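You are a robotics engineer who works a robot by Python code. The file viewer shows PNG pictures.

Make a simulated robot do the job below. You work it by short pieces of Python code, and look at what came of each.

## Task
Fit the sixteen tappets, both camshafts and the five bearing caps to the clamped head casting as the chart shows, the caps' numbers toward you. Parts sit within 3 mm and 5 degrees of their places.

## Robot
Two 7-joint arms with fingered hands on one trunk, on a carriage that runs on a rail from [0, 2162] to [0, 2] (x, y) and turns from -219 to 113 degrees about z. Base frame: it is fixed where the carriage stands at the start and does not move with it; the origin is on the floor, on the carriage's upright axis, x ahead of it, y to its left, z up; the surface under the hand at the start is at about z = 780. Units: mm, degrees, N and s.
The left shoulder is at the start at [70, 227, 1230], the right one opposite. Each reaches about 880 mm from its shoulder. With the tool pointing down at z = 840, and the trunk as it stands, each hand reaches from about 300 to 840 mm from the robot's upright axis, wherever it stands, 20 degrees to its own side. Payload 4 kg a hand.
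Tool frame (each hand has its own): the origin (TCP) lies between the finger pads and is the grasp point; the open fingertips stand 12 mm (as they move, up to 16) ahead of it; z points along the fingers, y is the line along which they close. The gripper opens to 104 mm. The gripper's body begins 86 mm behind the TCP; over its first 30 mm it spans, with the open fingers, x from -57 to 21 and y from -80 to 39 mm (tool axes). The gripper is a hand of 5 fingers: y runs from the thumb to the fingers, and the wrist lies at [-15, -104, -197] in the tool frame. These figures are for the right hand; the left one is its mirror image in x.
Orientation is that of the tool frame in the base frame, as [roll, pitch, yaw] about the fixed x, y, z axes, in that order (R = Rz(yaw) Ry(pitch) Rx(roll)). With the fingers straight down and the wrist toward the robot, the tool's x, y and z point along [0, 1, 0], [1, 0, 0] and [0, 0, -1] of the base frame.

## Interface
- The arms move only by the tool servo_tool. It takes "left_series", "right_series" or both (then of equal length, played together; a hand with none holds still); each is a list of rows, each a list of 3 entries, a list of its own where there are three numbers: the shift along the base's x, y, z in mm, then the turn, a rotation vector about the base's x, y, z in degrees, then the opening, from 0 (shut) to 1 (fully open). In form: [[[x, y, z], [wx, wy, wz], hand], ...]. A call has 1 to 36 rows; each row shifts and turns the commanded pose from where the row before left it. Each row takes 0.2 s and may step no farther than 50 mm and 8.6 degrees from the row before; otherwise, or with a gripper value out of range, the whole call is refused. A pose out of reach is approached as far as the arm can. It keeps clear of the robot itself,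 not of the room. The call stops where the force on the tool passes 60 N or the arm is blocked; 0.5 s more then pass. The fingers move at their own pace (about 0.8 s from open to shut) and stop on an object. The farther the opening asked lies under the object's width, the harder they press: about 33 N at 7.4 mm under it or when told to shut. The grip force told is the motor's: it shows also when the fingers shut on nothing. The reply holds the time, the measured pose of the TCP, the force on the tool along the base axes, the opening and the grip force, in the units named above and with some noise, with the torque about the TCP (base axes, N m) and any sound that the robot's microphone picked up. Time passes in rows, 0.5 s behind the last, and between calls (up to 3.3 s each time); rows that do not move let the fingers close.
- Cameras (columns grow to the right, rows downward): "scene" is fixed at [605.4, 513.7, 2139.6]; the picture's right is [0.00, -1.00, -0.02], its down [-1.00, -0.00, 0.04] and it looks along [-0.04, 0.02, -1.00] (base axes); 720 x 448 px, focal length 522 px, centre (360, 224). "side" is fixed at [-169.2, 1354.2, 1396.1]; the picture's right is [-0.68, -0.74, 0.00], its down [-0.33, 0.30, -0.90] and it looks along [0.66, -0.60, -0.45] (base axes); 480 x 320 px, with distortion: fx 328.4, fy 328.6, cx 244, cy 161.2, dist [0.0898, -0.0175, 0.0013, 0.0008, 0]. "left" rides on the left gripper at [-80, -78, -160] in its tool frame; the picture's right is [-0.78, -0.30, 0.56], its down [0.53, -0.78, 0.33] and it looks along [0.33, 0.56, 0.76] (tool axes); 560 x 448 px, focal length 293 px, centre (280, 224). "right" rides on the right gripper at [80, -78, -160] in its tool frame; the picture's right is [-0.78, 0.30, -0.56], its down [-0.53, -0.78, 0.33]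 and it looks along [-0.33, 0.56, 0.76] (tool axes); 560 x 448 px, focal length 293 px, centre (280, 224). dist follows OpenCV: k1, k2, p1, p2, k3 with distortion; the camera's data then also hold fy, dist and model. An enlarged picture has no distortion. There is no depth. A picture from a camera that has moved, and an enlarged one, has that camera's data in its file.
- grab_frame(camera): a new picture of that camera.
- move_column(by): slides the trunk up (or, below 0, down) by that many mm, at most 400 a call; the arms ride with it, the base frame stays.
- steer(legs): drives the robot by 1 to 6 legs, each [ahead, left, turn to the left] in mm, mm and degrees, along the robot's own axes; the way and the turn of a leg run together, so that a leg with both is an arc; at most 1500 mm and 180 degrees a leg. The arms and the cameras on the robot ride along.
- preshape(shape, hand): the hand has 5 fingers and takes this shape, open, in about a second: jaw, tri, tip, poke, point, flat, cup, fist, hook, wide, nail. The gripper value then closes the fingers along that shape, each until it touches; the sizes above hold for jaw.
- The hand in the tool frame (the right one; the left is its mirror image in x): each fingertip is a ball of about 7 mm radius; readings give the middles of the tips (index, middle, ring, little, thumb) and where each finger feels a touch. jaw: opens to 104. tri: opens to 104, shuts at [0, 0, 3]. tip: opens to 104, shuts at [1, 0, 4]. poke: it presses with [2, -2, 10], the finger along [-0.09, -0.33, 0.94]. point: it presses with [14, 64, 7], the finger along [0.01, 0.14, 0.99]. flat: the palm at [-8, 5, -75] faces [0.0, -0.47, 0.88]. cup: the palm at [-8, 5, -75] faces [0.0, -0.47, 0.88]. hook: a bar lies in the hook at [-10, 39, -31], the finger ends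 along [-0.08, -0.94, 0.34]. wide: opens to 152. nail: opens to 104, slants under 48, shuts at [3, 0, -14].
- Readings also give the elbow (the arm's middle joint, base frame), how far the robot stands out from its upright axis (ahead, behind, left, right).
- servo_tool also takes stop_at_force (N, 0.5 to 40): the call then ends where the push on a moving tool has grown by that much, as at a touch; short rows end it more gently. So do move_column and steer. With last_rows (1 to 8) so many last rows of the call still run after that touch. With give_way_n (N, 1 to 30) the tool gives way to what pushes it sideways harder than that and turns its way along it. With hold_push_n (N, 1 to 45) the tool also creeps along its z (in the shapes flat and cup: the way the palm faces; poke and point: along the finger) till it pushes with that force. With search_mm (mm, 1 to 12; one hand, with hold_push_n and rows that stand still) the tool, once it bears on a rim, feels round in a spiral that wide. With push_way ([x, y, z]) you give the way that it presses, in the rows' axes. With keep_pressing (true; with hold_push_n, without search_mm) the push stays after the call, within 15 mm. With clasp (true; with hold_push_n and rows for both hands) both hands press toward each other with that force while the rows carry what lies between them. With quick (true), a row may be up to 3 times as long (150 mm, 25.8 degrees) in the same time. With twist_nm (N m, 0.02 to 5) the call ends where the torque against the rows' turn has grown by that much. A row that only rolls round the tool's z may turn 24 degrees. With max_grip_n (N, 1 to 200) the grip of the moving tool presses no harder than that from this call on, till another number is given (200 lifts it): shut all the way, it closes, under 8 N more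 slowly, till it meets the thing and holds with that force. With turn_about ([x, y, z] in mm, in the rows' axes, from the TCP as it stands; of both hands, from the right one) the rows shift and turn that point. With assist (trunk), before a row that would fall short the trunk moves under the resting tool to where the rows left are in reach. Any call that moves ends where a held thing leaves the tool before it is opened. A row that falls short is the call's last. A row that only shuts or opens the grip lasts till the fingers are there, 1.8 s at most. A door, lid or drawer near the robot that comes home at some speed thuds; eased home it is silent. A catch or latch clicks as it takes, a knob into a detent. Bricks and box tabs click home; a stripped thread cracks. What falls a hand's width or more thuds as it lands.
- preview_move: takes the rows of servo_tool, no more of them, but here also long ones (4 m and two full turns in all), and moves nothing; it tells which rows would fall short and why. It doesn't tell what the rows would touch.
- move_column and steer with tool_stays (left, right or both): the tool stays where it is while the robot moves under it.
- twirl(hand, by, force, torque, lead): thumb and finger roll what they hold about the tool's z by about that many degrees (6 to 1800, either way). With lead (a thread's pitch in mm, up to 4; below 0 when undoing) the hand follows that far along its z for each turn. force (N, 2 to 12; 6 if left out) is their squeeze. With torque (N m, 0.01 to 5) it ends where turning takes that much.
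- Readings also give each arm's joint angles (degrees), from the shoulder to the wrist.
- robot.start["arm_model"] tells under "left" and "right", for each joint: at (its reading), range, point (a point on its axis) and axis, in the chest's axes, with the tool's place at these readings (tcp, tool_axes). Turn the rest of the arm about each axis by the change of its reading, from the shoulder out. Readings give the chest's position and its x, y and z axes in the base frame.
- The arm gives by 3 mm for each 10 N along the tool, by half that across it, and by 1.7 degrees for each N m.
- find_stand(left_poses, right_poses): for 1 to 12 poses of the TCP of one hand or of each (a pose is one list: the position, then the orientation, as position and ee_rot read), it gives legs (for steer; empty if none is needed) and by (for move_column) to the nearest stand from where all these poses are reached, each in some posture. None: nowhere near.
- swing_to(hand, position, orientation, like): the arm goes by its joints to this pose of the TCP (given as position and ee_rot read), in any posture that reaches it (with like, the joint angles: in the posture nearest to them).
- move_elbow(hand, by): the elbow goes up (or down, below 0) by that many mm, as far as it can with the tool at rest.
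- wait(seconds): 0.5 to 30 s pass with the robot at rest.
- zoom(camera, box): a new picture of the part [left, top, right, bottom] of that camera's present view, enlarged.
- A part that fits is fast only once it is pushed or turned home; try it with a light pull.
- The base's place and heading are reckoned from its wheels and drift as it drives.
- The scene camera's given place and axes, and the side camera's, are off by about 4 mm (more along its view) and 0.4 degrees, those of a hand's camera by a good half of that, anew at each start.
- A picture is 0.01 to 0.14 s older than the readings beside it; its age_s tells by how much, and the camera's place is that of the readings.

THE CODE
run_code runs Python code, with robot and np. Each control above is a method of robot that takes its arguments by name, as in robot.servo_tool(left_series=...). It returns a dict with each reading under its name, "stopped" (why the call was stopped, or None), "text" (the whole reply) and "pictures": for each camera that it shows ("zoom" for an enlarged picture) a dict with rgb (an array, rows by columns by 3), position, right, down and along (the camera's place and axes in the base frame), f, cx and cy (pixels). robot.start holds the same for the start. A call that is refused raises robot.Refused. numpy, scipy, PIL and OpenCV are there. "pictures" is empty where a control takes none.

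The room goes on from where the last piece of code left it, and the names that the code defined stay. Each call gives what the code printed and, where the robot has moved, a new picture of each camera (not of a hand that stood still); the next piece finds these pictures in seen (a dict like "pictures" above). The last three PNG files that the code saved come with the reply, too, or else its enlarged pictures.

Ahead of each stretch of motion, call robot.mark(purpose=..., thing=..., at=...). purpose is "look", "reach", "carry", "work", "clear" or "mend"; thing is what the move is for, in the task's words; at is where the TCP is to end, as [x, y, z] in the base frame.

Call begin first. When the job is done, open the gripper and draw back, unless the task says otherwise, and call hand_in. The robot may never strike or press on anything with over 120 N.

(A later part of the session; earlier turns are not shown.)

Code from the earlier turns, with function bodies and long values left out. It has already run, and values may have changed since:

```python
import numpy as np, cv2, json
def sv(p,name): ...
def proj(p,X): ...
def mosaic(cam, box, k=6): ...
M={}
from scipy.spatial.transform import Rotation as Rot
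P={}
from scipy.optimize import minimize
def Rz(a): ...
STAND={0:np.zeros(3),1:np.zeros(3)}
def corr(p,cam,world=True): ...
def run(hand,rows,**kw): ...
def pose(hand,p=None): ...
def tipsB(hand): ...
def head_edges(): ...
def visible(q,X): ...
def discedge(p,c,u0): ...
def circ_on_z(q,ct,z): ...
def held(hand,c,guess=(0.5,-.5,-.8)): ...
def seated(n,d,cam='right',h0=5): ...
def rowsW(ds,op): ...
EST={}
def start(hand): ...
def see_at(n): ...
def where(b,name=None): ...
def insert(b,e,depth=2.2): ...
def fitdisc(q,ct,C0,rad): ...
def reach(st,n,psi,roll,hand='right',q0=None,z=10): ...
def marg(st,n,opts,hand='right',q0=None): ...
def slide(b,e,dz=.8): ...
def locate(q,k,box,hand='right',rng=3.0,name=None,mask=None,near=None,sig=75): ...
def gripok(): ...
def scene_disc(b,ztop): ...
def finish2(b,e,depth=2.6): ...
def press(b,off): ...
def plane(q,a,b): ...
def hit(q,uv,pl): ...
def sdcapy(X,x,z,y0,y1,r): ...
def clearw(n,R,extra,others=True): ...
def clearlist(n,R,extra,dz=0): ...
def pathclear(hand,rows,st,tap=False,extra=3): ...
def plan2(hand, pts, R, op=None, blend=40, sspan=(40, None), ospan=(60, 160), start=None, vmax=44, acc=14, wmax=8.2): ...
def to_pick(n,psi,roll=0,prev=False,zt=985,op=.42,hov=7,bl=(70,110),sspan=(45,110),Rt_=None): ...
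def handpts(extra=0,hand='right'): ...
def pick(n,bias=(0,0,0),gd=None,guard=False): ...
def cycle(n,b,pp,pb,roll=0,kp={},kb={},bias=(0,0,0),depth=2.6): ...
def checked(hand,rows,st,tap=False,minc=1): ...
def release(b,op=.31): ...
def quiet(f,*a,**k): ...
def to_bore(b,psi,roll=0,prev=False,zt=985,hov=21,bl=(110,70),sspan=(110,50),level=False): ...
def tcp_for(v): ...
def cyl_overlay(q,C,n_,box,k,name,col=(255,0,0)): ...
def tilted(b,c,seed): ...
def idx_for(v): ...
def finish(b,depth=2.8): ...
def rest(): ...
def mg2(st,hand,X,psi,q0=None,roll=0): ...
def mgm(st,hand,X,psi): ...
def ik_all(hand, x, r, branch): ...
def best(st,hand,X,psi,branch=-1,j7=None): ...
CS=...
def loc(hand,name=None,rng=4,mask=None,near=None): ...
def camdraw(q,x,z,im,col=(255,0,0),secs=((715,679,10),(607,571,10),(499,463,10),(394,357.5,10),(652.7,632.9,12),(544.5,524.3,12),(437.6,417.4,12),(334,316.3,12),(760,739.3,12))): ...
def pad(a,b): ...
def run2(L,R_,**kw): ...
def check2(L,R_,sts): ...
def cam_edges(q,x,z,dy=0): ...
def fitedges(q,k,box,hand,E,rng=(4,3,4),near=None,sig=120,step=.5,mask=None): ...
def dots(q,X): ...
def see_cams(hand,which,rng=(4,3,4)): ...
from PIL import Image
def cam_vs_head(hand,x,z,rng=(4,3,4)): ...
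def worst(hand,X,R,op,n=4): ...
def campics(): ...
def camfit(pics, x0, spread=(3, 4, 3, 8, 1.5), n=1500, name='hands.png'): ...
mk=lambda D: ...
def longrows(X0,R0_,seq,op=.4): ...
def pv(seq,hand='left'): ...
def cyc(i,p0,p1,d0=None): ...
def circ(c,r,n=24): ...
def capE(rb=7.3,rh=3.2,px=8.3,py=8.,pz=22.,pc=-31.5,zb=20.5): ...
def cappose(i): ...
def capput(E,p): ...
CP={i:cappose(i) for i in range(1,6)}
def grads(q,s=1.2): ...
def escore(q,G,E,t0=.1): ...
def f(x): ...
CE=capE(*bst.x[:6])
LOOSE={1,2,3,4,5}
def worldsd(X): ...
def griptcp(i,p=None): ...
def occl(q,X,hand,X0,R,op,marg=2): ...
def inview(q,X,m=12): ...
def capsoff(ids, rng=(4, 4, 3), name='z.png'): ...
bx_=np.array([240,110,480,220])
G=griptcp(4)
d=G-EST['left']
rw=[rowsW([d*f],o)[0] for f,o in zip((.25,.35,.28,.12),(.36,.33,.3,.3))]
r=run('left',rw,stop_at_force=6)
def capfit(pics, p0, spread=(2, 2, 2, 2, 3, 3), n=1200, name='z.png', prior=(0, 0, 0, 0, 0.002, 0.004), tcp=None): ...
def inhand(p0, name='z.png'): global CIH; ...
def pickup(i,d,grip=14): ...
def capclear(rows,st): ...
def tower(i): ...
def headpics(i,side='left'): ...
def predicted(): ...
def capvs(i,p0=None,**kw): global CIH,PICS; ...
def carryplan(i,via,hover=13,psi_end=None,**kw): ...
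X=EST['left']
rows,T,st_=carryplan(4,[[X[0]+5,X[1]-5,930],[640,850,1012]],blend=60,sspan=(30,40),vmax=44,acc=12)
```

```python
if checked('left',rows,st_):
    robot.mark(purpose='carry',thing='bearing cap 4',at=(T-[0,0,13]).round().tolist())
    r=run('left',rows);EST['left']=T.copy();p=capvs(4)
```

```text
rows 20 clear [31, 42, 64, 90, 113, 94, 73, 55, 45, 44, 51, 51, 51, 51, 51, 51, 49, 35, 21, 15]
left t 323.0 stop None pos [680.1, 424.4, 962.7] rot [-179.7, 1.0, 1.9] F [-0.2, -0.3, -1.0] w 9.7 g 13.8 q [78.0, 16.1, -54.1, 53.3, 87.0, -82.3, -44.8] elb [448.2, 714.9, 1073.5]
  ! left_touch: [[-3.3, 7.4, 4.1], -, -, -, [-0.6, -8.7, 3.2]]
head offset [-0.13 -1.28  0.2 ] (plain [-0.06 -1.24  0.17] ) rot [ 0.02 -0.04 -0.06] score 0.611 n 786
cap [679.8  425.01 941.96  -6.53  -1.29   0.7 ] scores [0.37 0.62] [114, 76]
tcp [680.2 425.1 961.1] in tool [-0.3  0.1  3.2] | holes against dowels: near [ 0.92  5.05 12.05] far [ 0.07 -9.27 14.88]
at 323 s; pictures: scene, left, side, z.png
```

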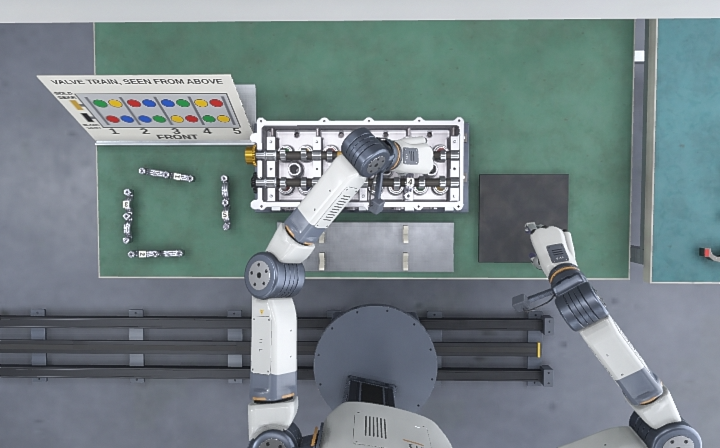

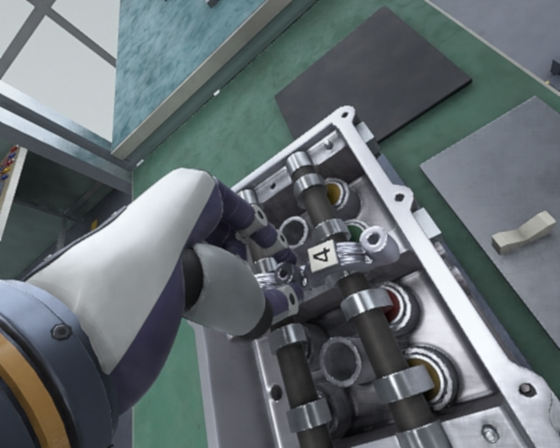

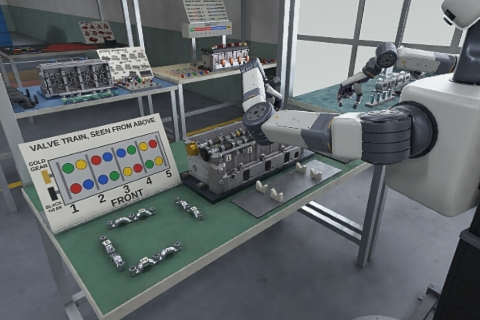

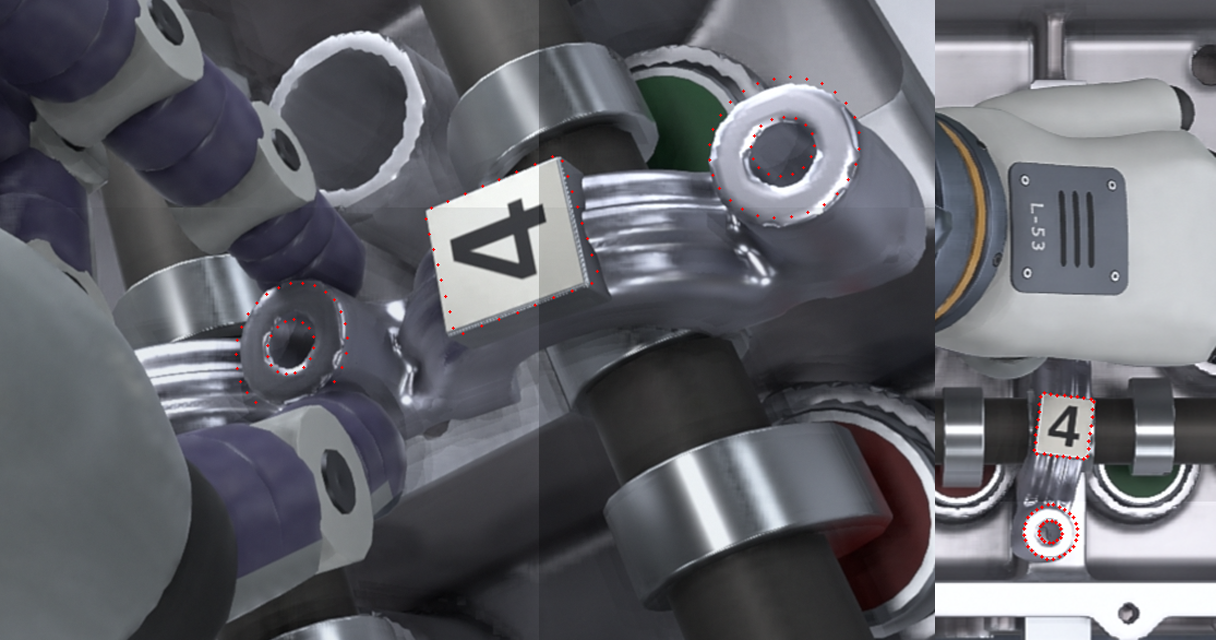

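```python
p=capvs(4,p0=np.array([679.8,425,942,-6.5,-1,0.]),spread=(2,3,3,3,4,14),n=4000,prior=(0,0,0,0,0,0));print(predicted().round(1))
print(r['left_fingertips'],r['left_touch'])
```

```text
head offset [-0.07 -1.32  0.03] (plain [-0.06 -1.24  0.13] ) rot [ 0.   -0.03 -0.1 ] score 0.611 n 786
cap [679.84 423.89 940.83  -7.88  -0.94   1.4 ] scores [0.48 0.62] [115, 76]
tcp [680.1 425.1 961.3] in tool [-0.3  0.1  3.2] | holes against dowels: near [ 1.07  5.59 11.3 ] far [ -0.14 -11.67  13.38]
[ 6.797e+02  4.250e+02  9.421e+02 -6.500e+00 -1.300e+00  7.000e-01]
[[-5.1, 11.0, 5.2], [7.6, -2.2, -59.3], [24.6, -3.8, -65.9], [37.1, -4.6, -70.8], [-0.1, -14.1, 2.2]] [[-3.3, 7.4, 4.1], None, None, None, [-0.6, -8.7, 3.2]]
at 323 s; pictures: z.png
```

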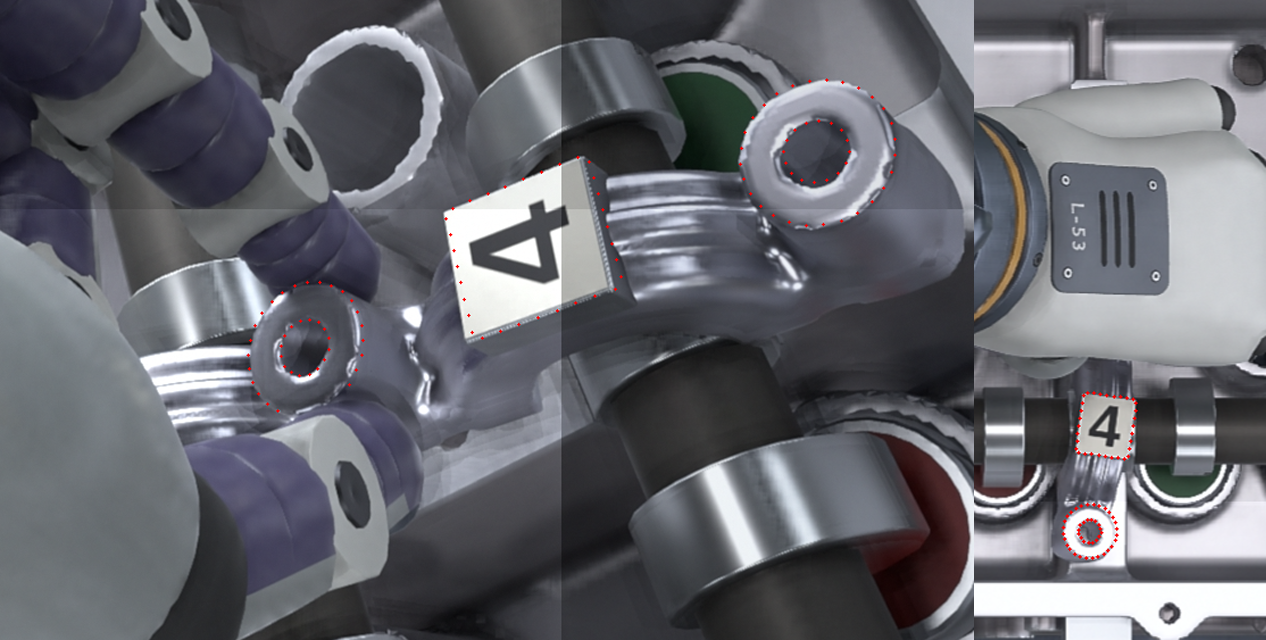

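```python
def capfit(pics,p0,spread=(2,2,2,3,3,8),n=600,name='z.png',prior=(0,0,0,0,0,0),tcp=None):
    X0,R=pose('left');X0=EST['left'] if tcp is None else tcp;data=[]
    for q,w in pics:
        Y=capput(CE,p0)[:,:3];ok=inview(q,Y,20)&~occl(q,Y,'left',X0,R,.15,marg=1.5);px=q['f']/np.linalg.norm(q['position']-p0[:3]);data.append((q,[grads(q,max(1.2,px*s)) for s in(.6,.3,.15)],CE[ok],w,px))
    W=np.array([d[3]*min(len(d[2])/60,1) for d in data])
    each=lambda p,l:np.array([escore(q,G[l],capput(E,p),.35/max(1.2,px*(.6,.3,.15)[l])*.6).mean() if len(E) else 0 for q,G,E,w,px in data])
    f=lambda p,l:-each(p,l)@W+np.array(prior)@((p-p0)**2);sx=np.diag([1,1,1,1,1,4.])
    nm=lambda x,l,h,tol:minimize(f,x,args=(l,),method='Nelder-Mead',options=dict(initial_simplex=np.vstack([x,x+h*sx]),xatol=tol,fatol=1e-4,maxfev=600))
    rs=np.random.RandomState(1);C=sorted((f(p,0),tuple(p)) for p in np.array(p0)+rs.uniform(-1,1,(n,6))*spread*rs.uniform(.3,1,(n,1)))
    ss=sorted((nm(np.array(c[1]),0,.7,.1) for c in C[:8]),key=lambda s:s.fun);ss=sorted((nm(nm(s.x,1,.5,.05).x,2,.3,.02) for s in ss[:5]),key=lambda s:s.fun);s=nm(ss[0].x,2,.25,.01)
    print('cap',np.array2string(s.x,precision=2,suppress_small=True),'scores',each(s.x,2).round(2),[len(d[2]) for d in data],'next',np.array2string(ss[1].x-s.x,precision=1,suppress_small=True),round(ss[1].fun-s.fun,3))
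    ims=[]
    for q,G,E,w,px in data:
        im=dots(q,capput(E,s.x)[:,:3]) if len(E) else q['rgb'];U=proj(q,capput(CE,s.x)[:,:3]);H,Wd=im.shape[:2];a=np.clip(U.min(0)-70,0,[Wd-50,H-50]).astype(int);b=np.clip(U.max(0)+70,50,[Wd,H]).astype(int);im=im[a[1]:b[1],a[0]:b[0]];ims.append(cv2.resize(im,(int(im.shape[1]*640/im.shape[0]),640),interpolation=cv2.INTER_CUBIC))
    Image.fromarray(np.hstack(ims)).save(name);return s.x
import time;t=time.time()
p=capfit([(PICS[1],1),(PICS[2],.7)],np.array([679.8,424.5,941.5,-7.5,-1,7.]));print(time.time()-t)
```

```text
cap [679.75 424.16 940.89  -8.77   0.93   5.44] scores [0.52 0.49] [115, 76] next [-0. -0. -0. -0.  0. -0.] 0.0
5.644357442855835
at 323 s; pictures: z.png
```

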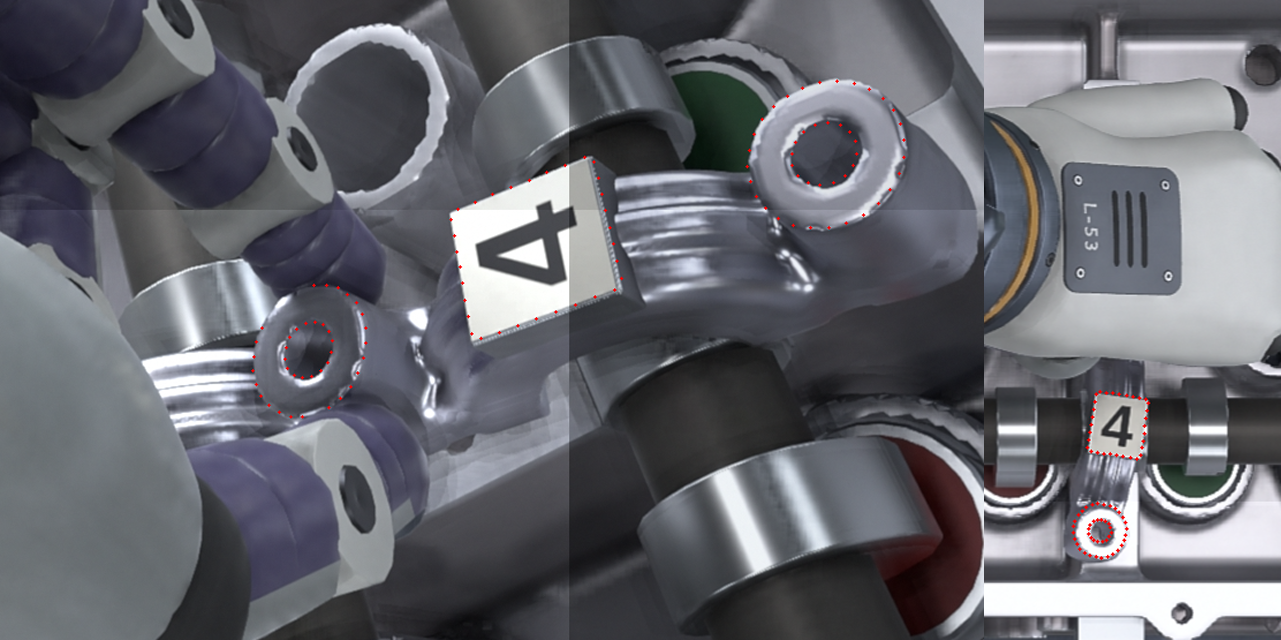

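```python
def setCIH(p):
    global CIH
    R=pose('left')[1];Rc=Rot.from_euler('xyz',[p[5],p[4],p[3]],degrees=True).as_matrix();CIH=(R.T@(p[:3]+[0,0,16]-EST['left']),R.T@Rc)
setCIH(p)
robot.mark(purpose='carry',thing='bearing cap 4',at=(T-[0,0,13]).round().tolist())
r=run('left',rowsW([[0,1.3,0],[0,1.2,0],[0,0,0]],0),max_grip_n=6);print(r['left_fingertips'][0],r['left_fingertips'][4])
p=capvs(4,spread=(2,2,2,6,3,8))
```

```text
left t 324.0 stop None pos [680.7, 427.8, 961.3] rot [-179.7, 1.0, 1.9] F [0.2, 0.5, -0.4] w 10.5 g 6.1 q [77.8, 16.5, -54.0, 53.5, 87.1, -82.4, -44.9] elb [448.8, 715.1, 1070.7]
  ! left_touch: [[-1.0, 7.3, 3.8], -, -, -, [-2.0, -9.4, 3.2]]
[-0.5, 11.6, 3.9] [-2.0, -14.9, 2.9]
head offset [-0.02 -0.61 -0.76] (plain [-0.   -0.62 -0.78] ) rot [-0.   -0.03 -0.01] score 0.622 n 802
cap [680.07 426.94 940.66  -3.89   1.33  -5.75] scores [0.25 0.34] [114, 76] next [-0.   0.7  0.4 -3.6 -1.2  6.8] 0.01
tcp [680.3 428.2 960.8] in tool [-0.2  1.3  4.1] | holes against dowels: near [ 0.07  2.36 13.71] far [-0.26 -6.19 10.79]
at 324 s; pictures: scene, left, side, z.png
```

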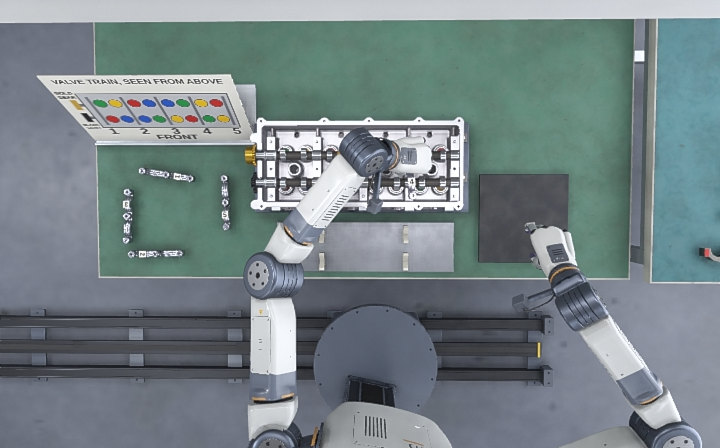

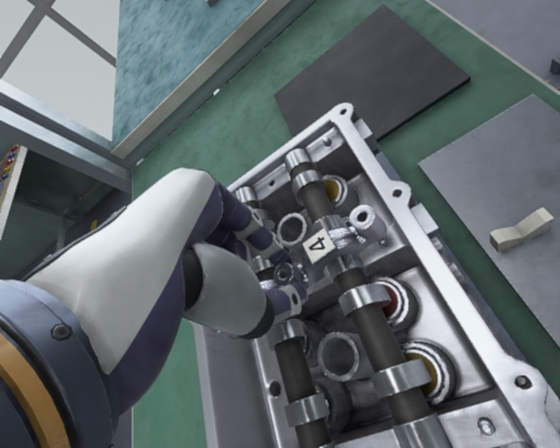

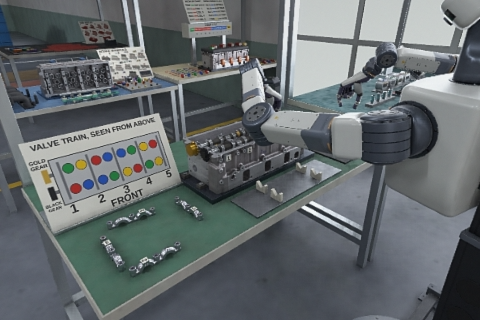

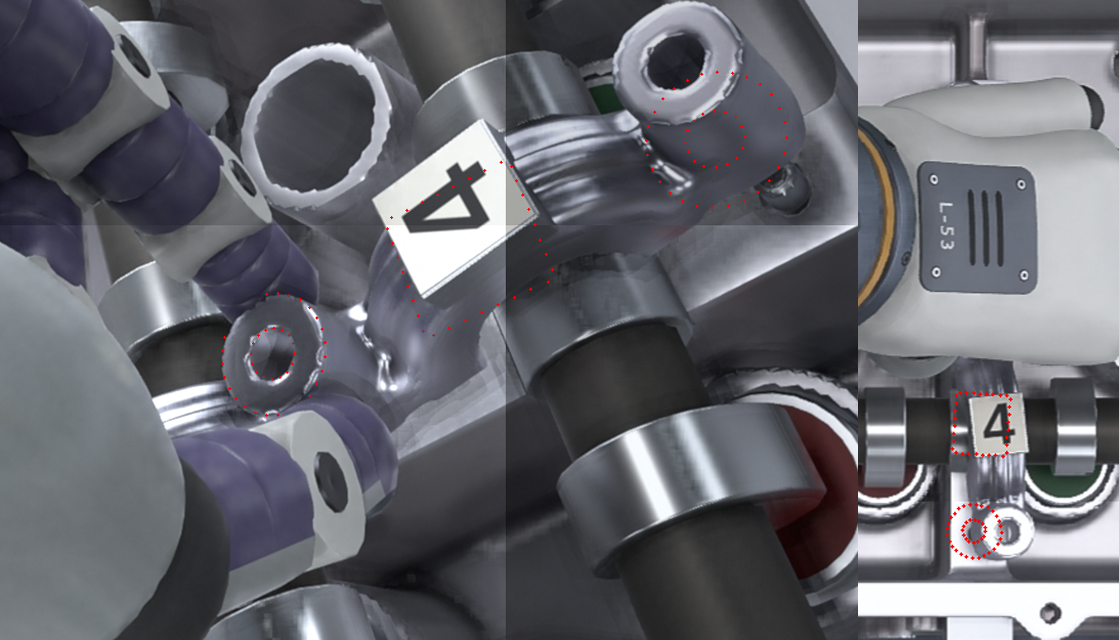

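```python
def capvs(i,p0=None,spread=(2,2,2,8,4,7),n=1500,update=True,fresh=True,**kw):
    global PICS
    if fresh: PICS=headpics(i)
    q,q2,qs=PICS;p=capfit([(q2,1),(qs,.7)],predicted() if p0 is None else p0,spread=spread,n=n,**kw);T=tower(i)
    if update: setCIH(p)
    H=capput(np.array([[-63,0,0,1,0,0],[63,0,0,1,0,0.]]),p)[:,:3];print('tcp',EST['left'].round(1),'in tool',CIH[0].round(1),'| holes against dowels: near',(H[0]-T-[-63,0,0]).round(2),'far',(H[1]-T-[63,0,0]).round(2));return p
p=capvs(4,p0=np.array([680,428.5,941.5,4,0,3.]))
```

```text
head offset [-0.04 -0.62 -0.77] (plain [-0.   -0.61 -0.77] ) rot [-0.   -0.03 -0.01] score 0.621 n 802
cap [679.55 428.31 941.95   6.48   0.82   1.63] scores [0.62 0.59] [116, 76] next [ 0.  -0.1 -0.1 -0.   0.  -0.2] 0.001
tcp [680.3 428.2 960.8] in tool [-0.7 -0.1  2.8] | holes against dowels: near [-1.000e-02 -5.650e+00  1.436e+01] far [-0.83  8.58 12.56]
at 324 s; pictures: z.png
```

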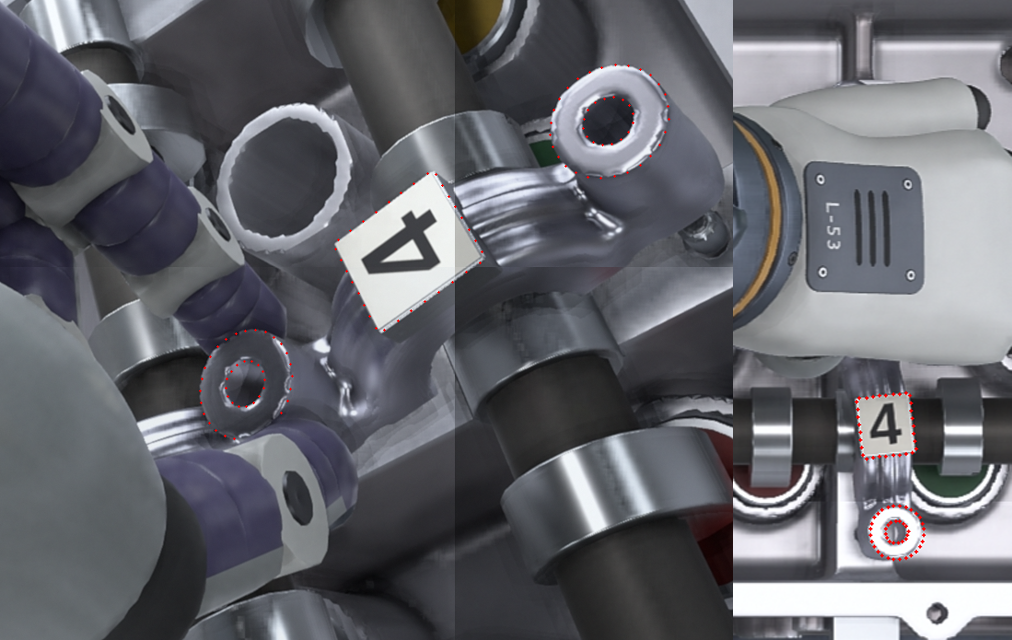

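```python
np.set_printoptions(suppress=True)
def align(i,p,h,n=3,gain=1.,op=0,extra=(0,0,0),lev=1.):
    # rows that bring the cap from pose p to the tower's line, its base h above the tower
    Rc=Rot.from_euler('xyz',[p[5],p[4],p[3]],degrees=True);w=Rc.inv().as_rotvec(degrees=True)*gain*np.array([lev,lev,1]);Rw=Rot.from_rotvec(w,degrees=True).as_matrix()
    c=p[:3]+[0,0,16];c1=tower(i)+[0,0,16+h]+extra;d=c1+Rw@(EST['left']-c)-EST['left'];A=Rz(-STAND[CS][2]);print('move',d.round(2),'turn',w.round(2))
    return [[(A@d/n).round(3).tolist(),(A@w/n).round(3).tolist(),op] for k in range(n)],d
rw,d=align(4,p,9)
robot.mark(purpose='carry',thing='bearing cap 4',at=(EST['left']+d-[0,0,9]).round().tolist())
r=run('left',rw,stop_at_force=3);print(r['left_fingertips'][0],r['left_fingertips'][4])
p=capvs(4)
```

```text
move [ 0.08 -1.05 -4.43] turn [-1.58 -0.91 -6.47]
left t 325.2 stop None pos [680.7, 427.6, 956.2] rot [178.6, 0.0, -4.9] F [-1.1, 0.2, -0.5] w 10.0 g 5.8 q [77.5, 15.3, -52.8, 50.1, 89.4, -84.2, -53.9] elb [446.4, 709.5, 1068.9]
  ! left_touch: [[-1.1, 6.2, 3.8], -, -, -, [-1.5, -9.8, 3.0]]
[-0.5, 11.6, 3.9] [-0.9, -15.7, 3.2]
head offset [ 0.52 -1.64  0.52] (plain [ 0.62 -1.58  0.44] ) rot [ 0.03 -0.04 -0.09] score 0.593 n 768
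cap [680.33 427.32 935.92  -2.24  -0.91  -2.47] scores [0.57 0.59] [117, 76] next [-0.3  0.3  0.4 -0.2  0.4  0.6] 0.012
tcp [680.2 427.5 955.7] in tool [0.2 0.1 3.8] | holes against dowels: near [0.92 1.81 6.43] far [ 0.81 -3.12  8.44]
at 325 s; pictures: scene, left, side, z.png
```

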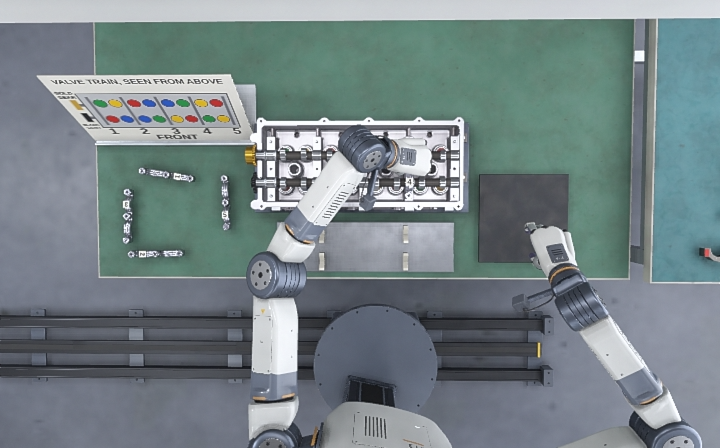

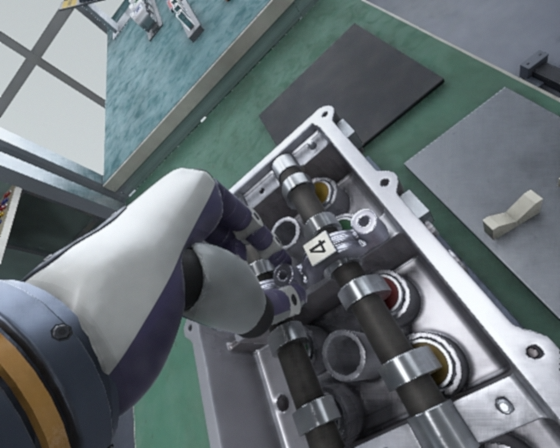

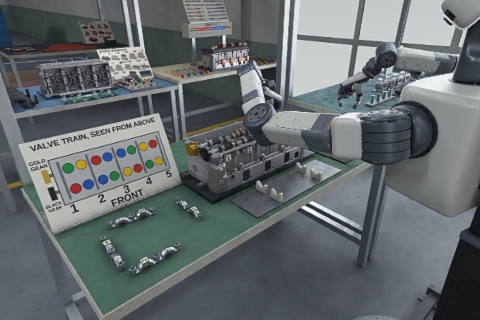

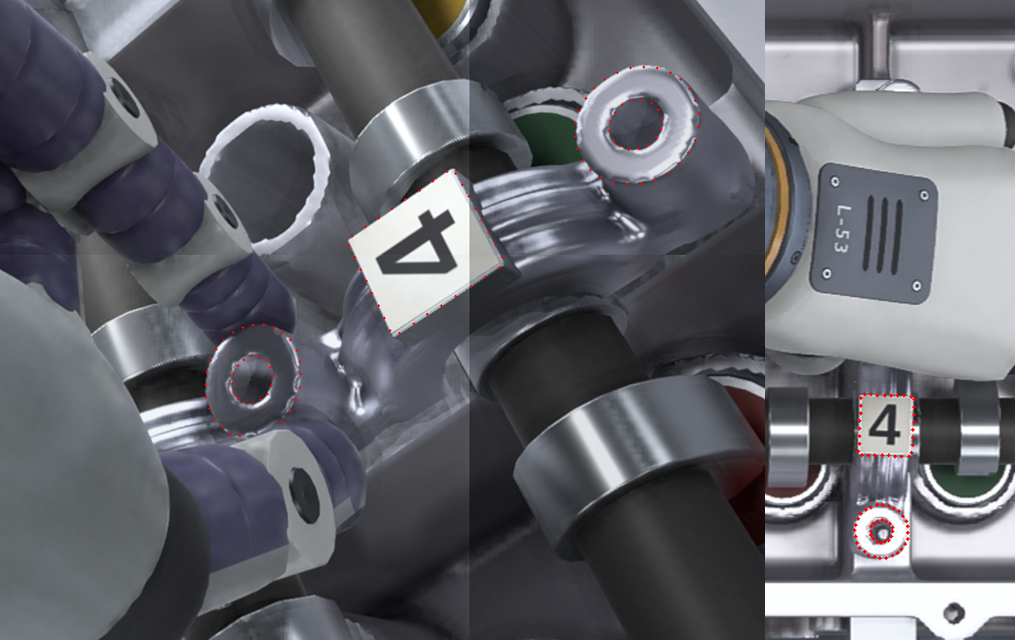

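```python
def align(i,p,h,n=3,gain=1.,op=0,extra=(0,0,0),pitch=0.,roll=1.):
    Rc=Rot.from_euler('xyz',[p[5],p[4],p[3]],degrees=True);Rt=Rot.from_euler('xyz',[p[5]*(1-roll),pitch,p[3]*(1-gain)],degrees=True);w=(Rt*Rc.inv()).as_rotvec(degrees=True);Rw=Rot.from_rotvec(w,degrees=True).as_matrix()
    c=p[:3]+[0,0,16];c1=tower(i)+[0,0,h]+Rt.apply([0,0,16])+extra;d=c1+Rw@(EST['left']-c)-EST['left'];A=Rz(-STAND[CS][2]);print('move',d.round(2),'turn',w.round(2))
    return [[(A@d/n).round(3).tolist(),(A@w/n).round(3).tolist(),op] for k in range(n)],d
rw,d=align(4,p,7.4,n=2,pitch=-.9,roll=.7)
r=run('left',rw,stop_at_force=3);print(r['left_fingertips'][0],r['left_fingertips'][4])
p=capvs(4,spread=(1.5,1.5,1.5,4,3,5),n=800)
```

```text
move [-0.9   0.04 -0.02] turn [ 1.73 -0.02  2.27]
left t 326.0 stop None pos [679.2, 425.8, 954.9] rot [-179.7, 0.1, -2.8] F [-0.3, -0.8, -1.5] w 10.1 g 6.3 q [77.7, 15.5, -53.7, 51.7, 87.9, -83.8, -50.4] elb [447.0, 712.9, 1068.2]
  ! left_touch: [[-0.5, 7.1, 4.5], -, -, -, [-0.2, -8.7, 2.3]]
[-0.5, 11.6, 3.9] [-0.9, -15.7, 3.2]
head offset [ 0.8   0.63 -0.16] (plain [ 0.81  0.61 -0.19] ) rot [-0.01 -0.02  0.01] score 0.614 n 786
cap [678.62 427.62 935.57  -1.02   0.34   0.28] scores [0.56 0.57] [115, 76] next [ 0.1 -0.2 -0.3 -0.1  0.  -0.4] 0.001
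tcp [678.7 427.2 954.8] in tool [-0.1 -0.4  3.2] | holes against dowels: near [-1.15  1.56  7.45] far [-1.17 -0.7   6.69]
at 326 s; pictures: scene, side, z.png
```

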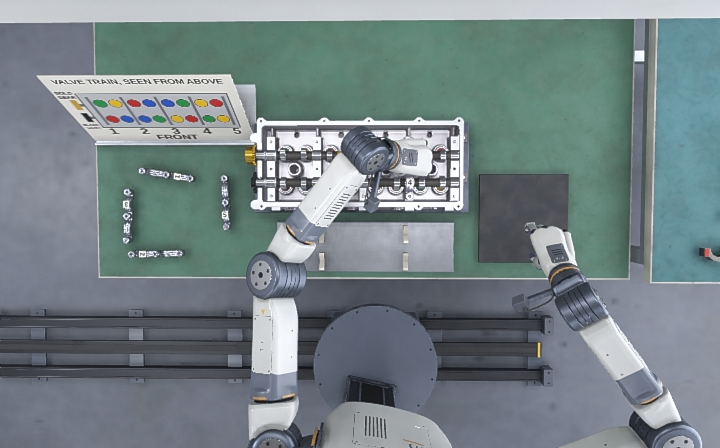

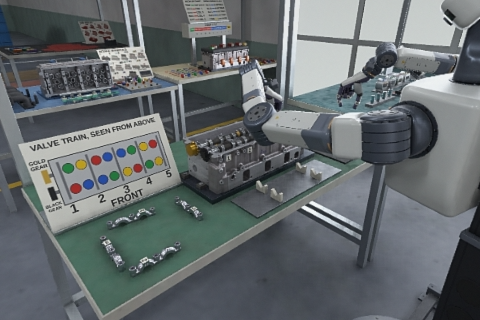

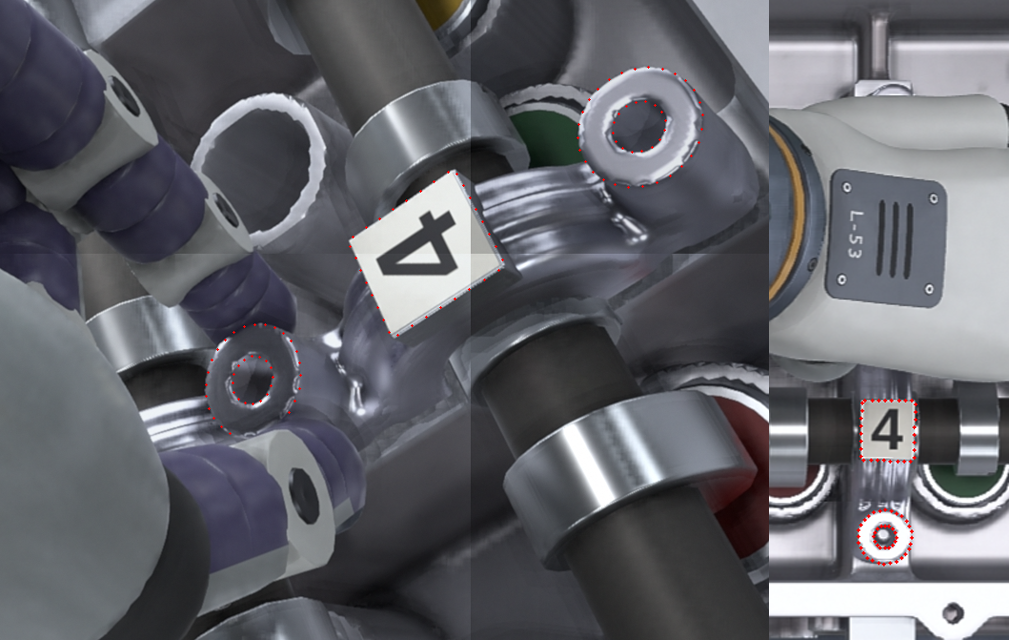

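```python
A=Rz(-STAND[CS][2])
rw=[[(A@np.array([.8,-.35,0])).tolist(),[0,0,.7],0]]+rowsW([[0,0,-.7]]+[[0,0,-1.2]]*7,0)
r=run('left',rw,stop_at_force=3);print(r['left_fingertips'][0],r['left_fingertips'][4],r['left_ft_torque'])
p=capvs(4,spread=(1.5,1.5,3,4,4,5),n=1000)
```

```text
left t 327.5 stop stopped in row 5 (left hand): the force on the tool changed by as much as was asked; the commanded pose now lies on the row's line, as far along as the tool got pos [679.8, 426.9, 955.3] rot [-179.7, 0.1, -2.2] F [0.5, -0.5, 1.8] w 11.0 g 6.1 q [77.6, 15.5, -53.6, 51.7, 87.6, -83.6, -49.9] elb [447.0, 712.9, 1068.2]
  ! left_touch: [[-0.9, 5.3, 3.9], -, -, -, [0.0, -9.8, 3.6]]
[-0.5, 11.6, 3.9] [0.6, -15.3, 3.4] [0.01, 0.0, 0.0]
head offset [ 0.52 -0.76 -0.06] (plain [ 0.66 -0.74 -0.15] ) rot [ 0.02 -0.03 -0.12] score 0.604 n 785
cap [680.28 427.56 935.89  -4.04  -0.45   0.85] scores [0.58 0.57] [115, 76] next [ 0.  -0.  -0.  -0.   0.  -0.1] 0.0
tcp [679.4 427.3 955. ] in tool [ 0.8 -0.3  3.1] | holes against dowels: near [0.89 4.96 6.9 ] far [ 0.58 -3.92  7.89]
at 328 s; pictures: scene, side, z.png
```

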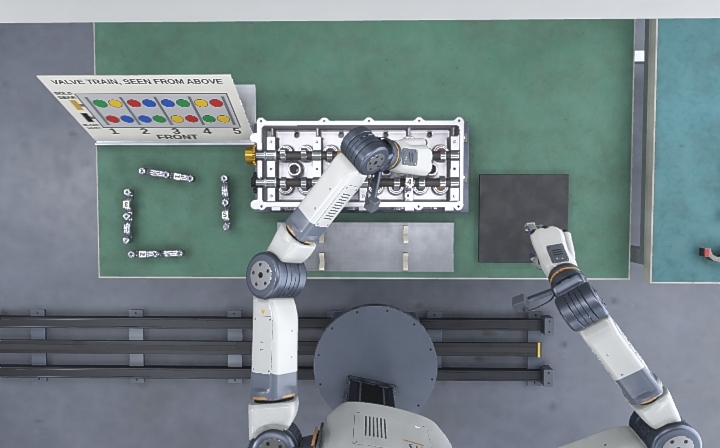

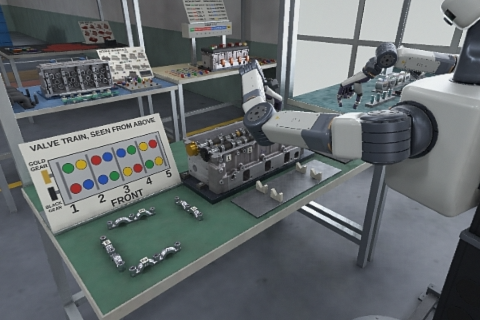

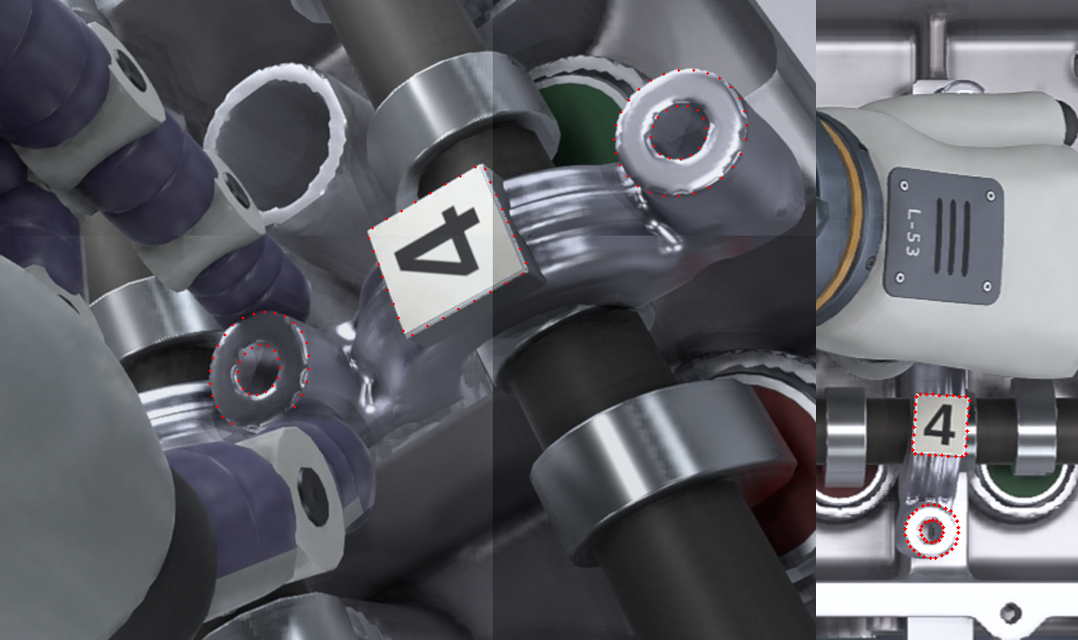

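```python
robot.mark(purpose='work',thing='bearing cap 4',at=(EST['left']-[0,0,7]).round().tolist())
rw=[[(A@np.array([-.6,-.4,0])/4*(k<4)).tolist(),[0,0,.6],0] for k in range(8)]+rowsW([[0,0,0]]*4,0)
r=run('left',rw,hold_push_n=2);print(r['left_fingertips'][0],r['left_fingertips'][4],r['left_ft_torque'])
p=capvs(4,spread=(1.5,1.5,3,5,4,5),n=1200)
```

```text
left t 330.3 stop None pos [680.1, 426.7, 954.8] rot [-179.7, 0.1, 2.7] F [0.7, 0.0, 2.7] w 9.3 g 5.8 q [76.6, 17.0, -53.7, 55.7, 85.7, -81.3, -43.7] elb [446.8, 720.3, 1063.9]
  ! left_touch: [[0.4, 7.2, 3.8], -, -, -, [-0.1, -9.0, 2.9]]
[-0.5, 11.6, 3.9] [0.7, -14.6, 3.5] [0.03, 0.0, -0.02]
head offset [-0.69 -0.05 -0.96] (plain [-0.59  0.01 -0.93] ) rot [ 0.01 -0.04 -0.08] score 0.613 n 770
cap [679.8  426.74 936.24  -3.55  -0.13   1.12] scores [0.58 0.56] [115, 69] next [ 0.1  0.8  0.7  0.8 -0.9  1.1] 0.045
tcp [678.9 426.5 955.1] in tool [ 0.9 -0.2  2.8] | holes against dowels: near [0.29 3.69 7.6 ] far [ 0.05 -4.12  7.89]
at 330 s; pictures: scene, left, side, z.png
```

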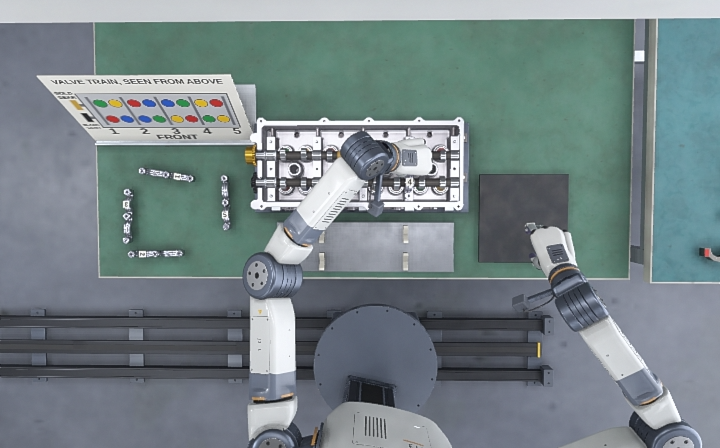

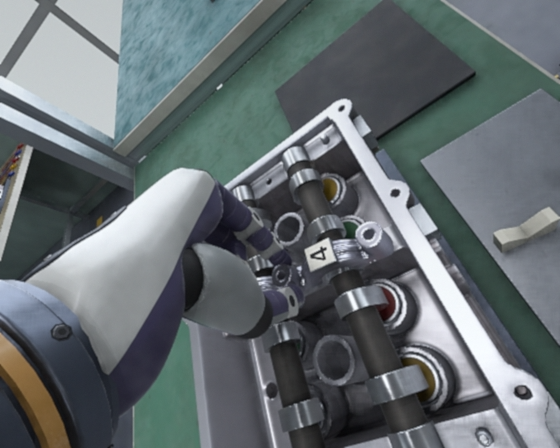

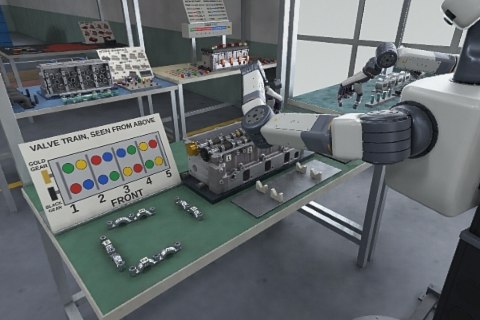

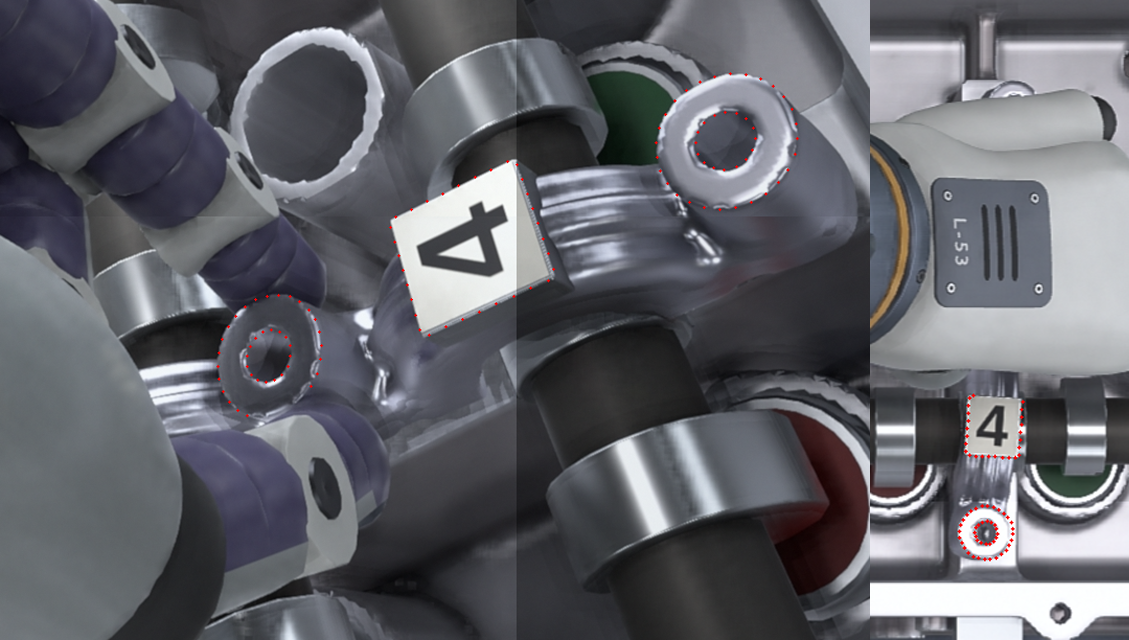

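```python
robot.mark(purpose='mend',thing='bearing cap 4',at=(EST['left']+[0,0,2]).round().tolist())
r=run('left',rowsW([[0,0,1.2],[0,0,1.]],0));print(r['left_fingertips'][0],r['left_fingertips'][4],r['left_ft_torque'])
p=capvs(4,spread=(1.5,1.5,2,7,3,5),n=1200)
```

```text
left t 331.0 stop None pos [680.2, 426.1, 955.8] rot [-179.6, 0.1, 2.6] F [0.2, 0.5, -0.2] w 8.8 g 5.7 q [76.8, 16.9, -53.7, 55.4, 85.7, -81.5, -43.7] elb [449.6, 719.2, 1066.5]
  ! left_touch: [[-0.6, 7.1, 3.5], -, -, -, [-1.6, -9.7, 2.8]]
[-0.7, 11.7, 4.1] [0.7, -14.6, 3.2] [0.0, 0.0, 0.01]
head offset [ 0.1  -0.62  0.41] (plain [ 0.15 -0.62  0.39] ) rot [-0.   -0.03 -0.  ] score 0.623 n 786
cap [679.84 426.78 936.32   1.77  -0.2    2.35] scores [0.6  0.61] [115, 69] next [-0.  0.  0. -0.  0. -0.] 0.0
tcp [679.8 426.6 955.6] in tool [ 0.1 -0.1  3.3] | holes against dowels: near [ 0.22 -1.77  7.61] far [0.16 2.11 8.06]
at 331 s; pictures: scene, side, z.png
```

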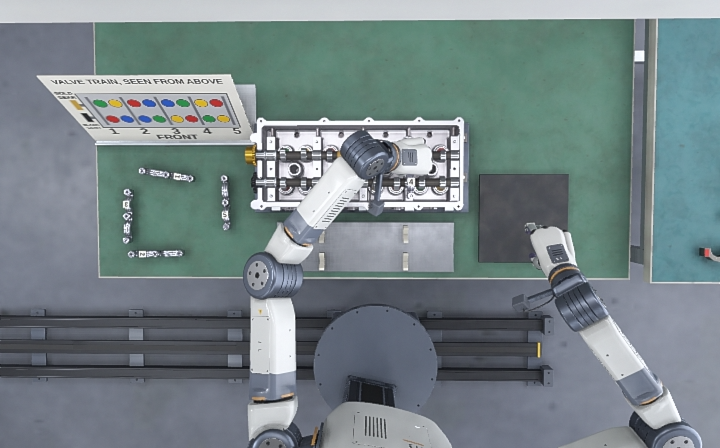

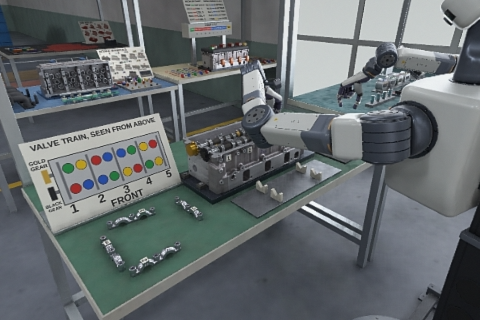

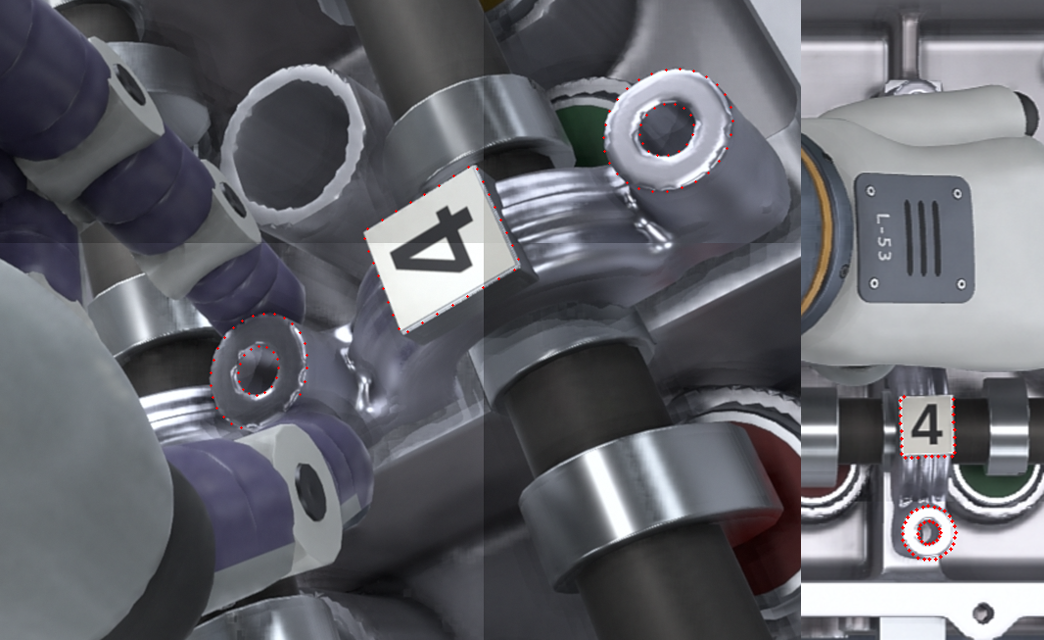

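```python
robot.mark(purpose='carry',thing='bearing cap 4',at=(EST['left']-[0,0,8]).round().tolist())
r=run('left',[[[0,0,0],[0,0,-.9],0]]*2);print(r['left_fingertips'][0],r['left_fingertips'][4],r['left_ft_torque'])
p=capvs(4,spread=(1.5,1.5,2,4,3,5),n=800)
```

```text
left t 331.9 stop None pos [679.4, 426.1, 955.3] rot [-179.7, 0.0, 1.1] F [-0.7, -0.7, -0.8] w 8.8 g 5.5 q [77.0, 16.4, -53.6, 54.4, 86.2, -82.1, -45.5] elb [450.0, 715.9, 1067.7]
  ! left_touch: [[-0.9, 6.3, 3.9], -, -, -, [-0.8, -8.7, 2.9]]
[-0.7, 11.7, 4.1] [-1.3, -15.2, 3.6] [0.01, -0.01, 0.02]
head offset [-0.21 -0.99 -0.36] (plain [-0.02 -0.91 -0.33] ) rot [ 0.02 -0.04 -0.1 ] score 0.618 n 773
cap [679.37 425.75 936.48   2.93  -0.88   1.95] scores [0.61 0.59] [116, 72] next [-0.  0.  0.  0. -0.  0.] 0.0
tcp [679.3 425.9 956.2] in tool [0.  0.2 3.7] | holes against dowels: near [-0.01 -4.18  7.02] far [-0.19  2.26  8.96]
at 332 s; pictures: scene, side, z.png
```

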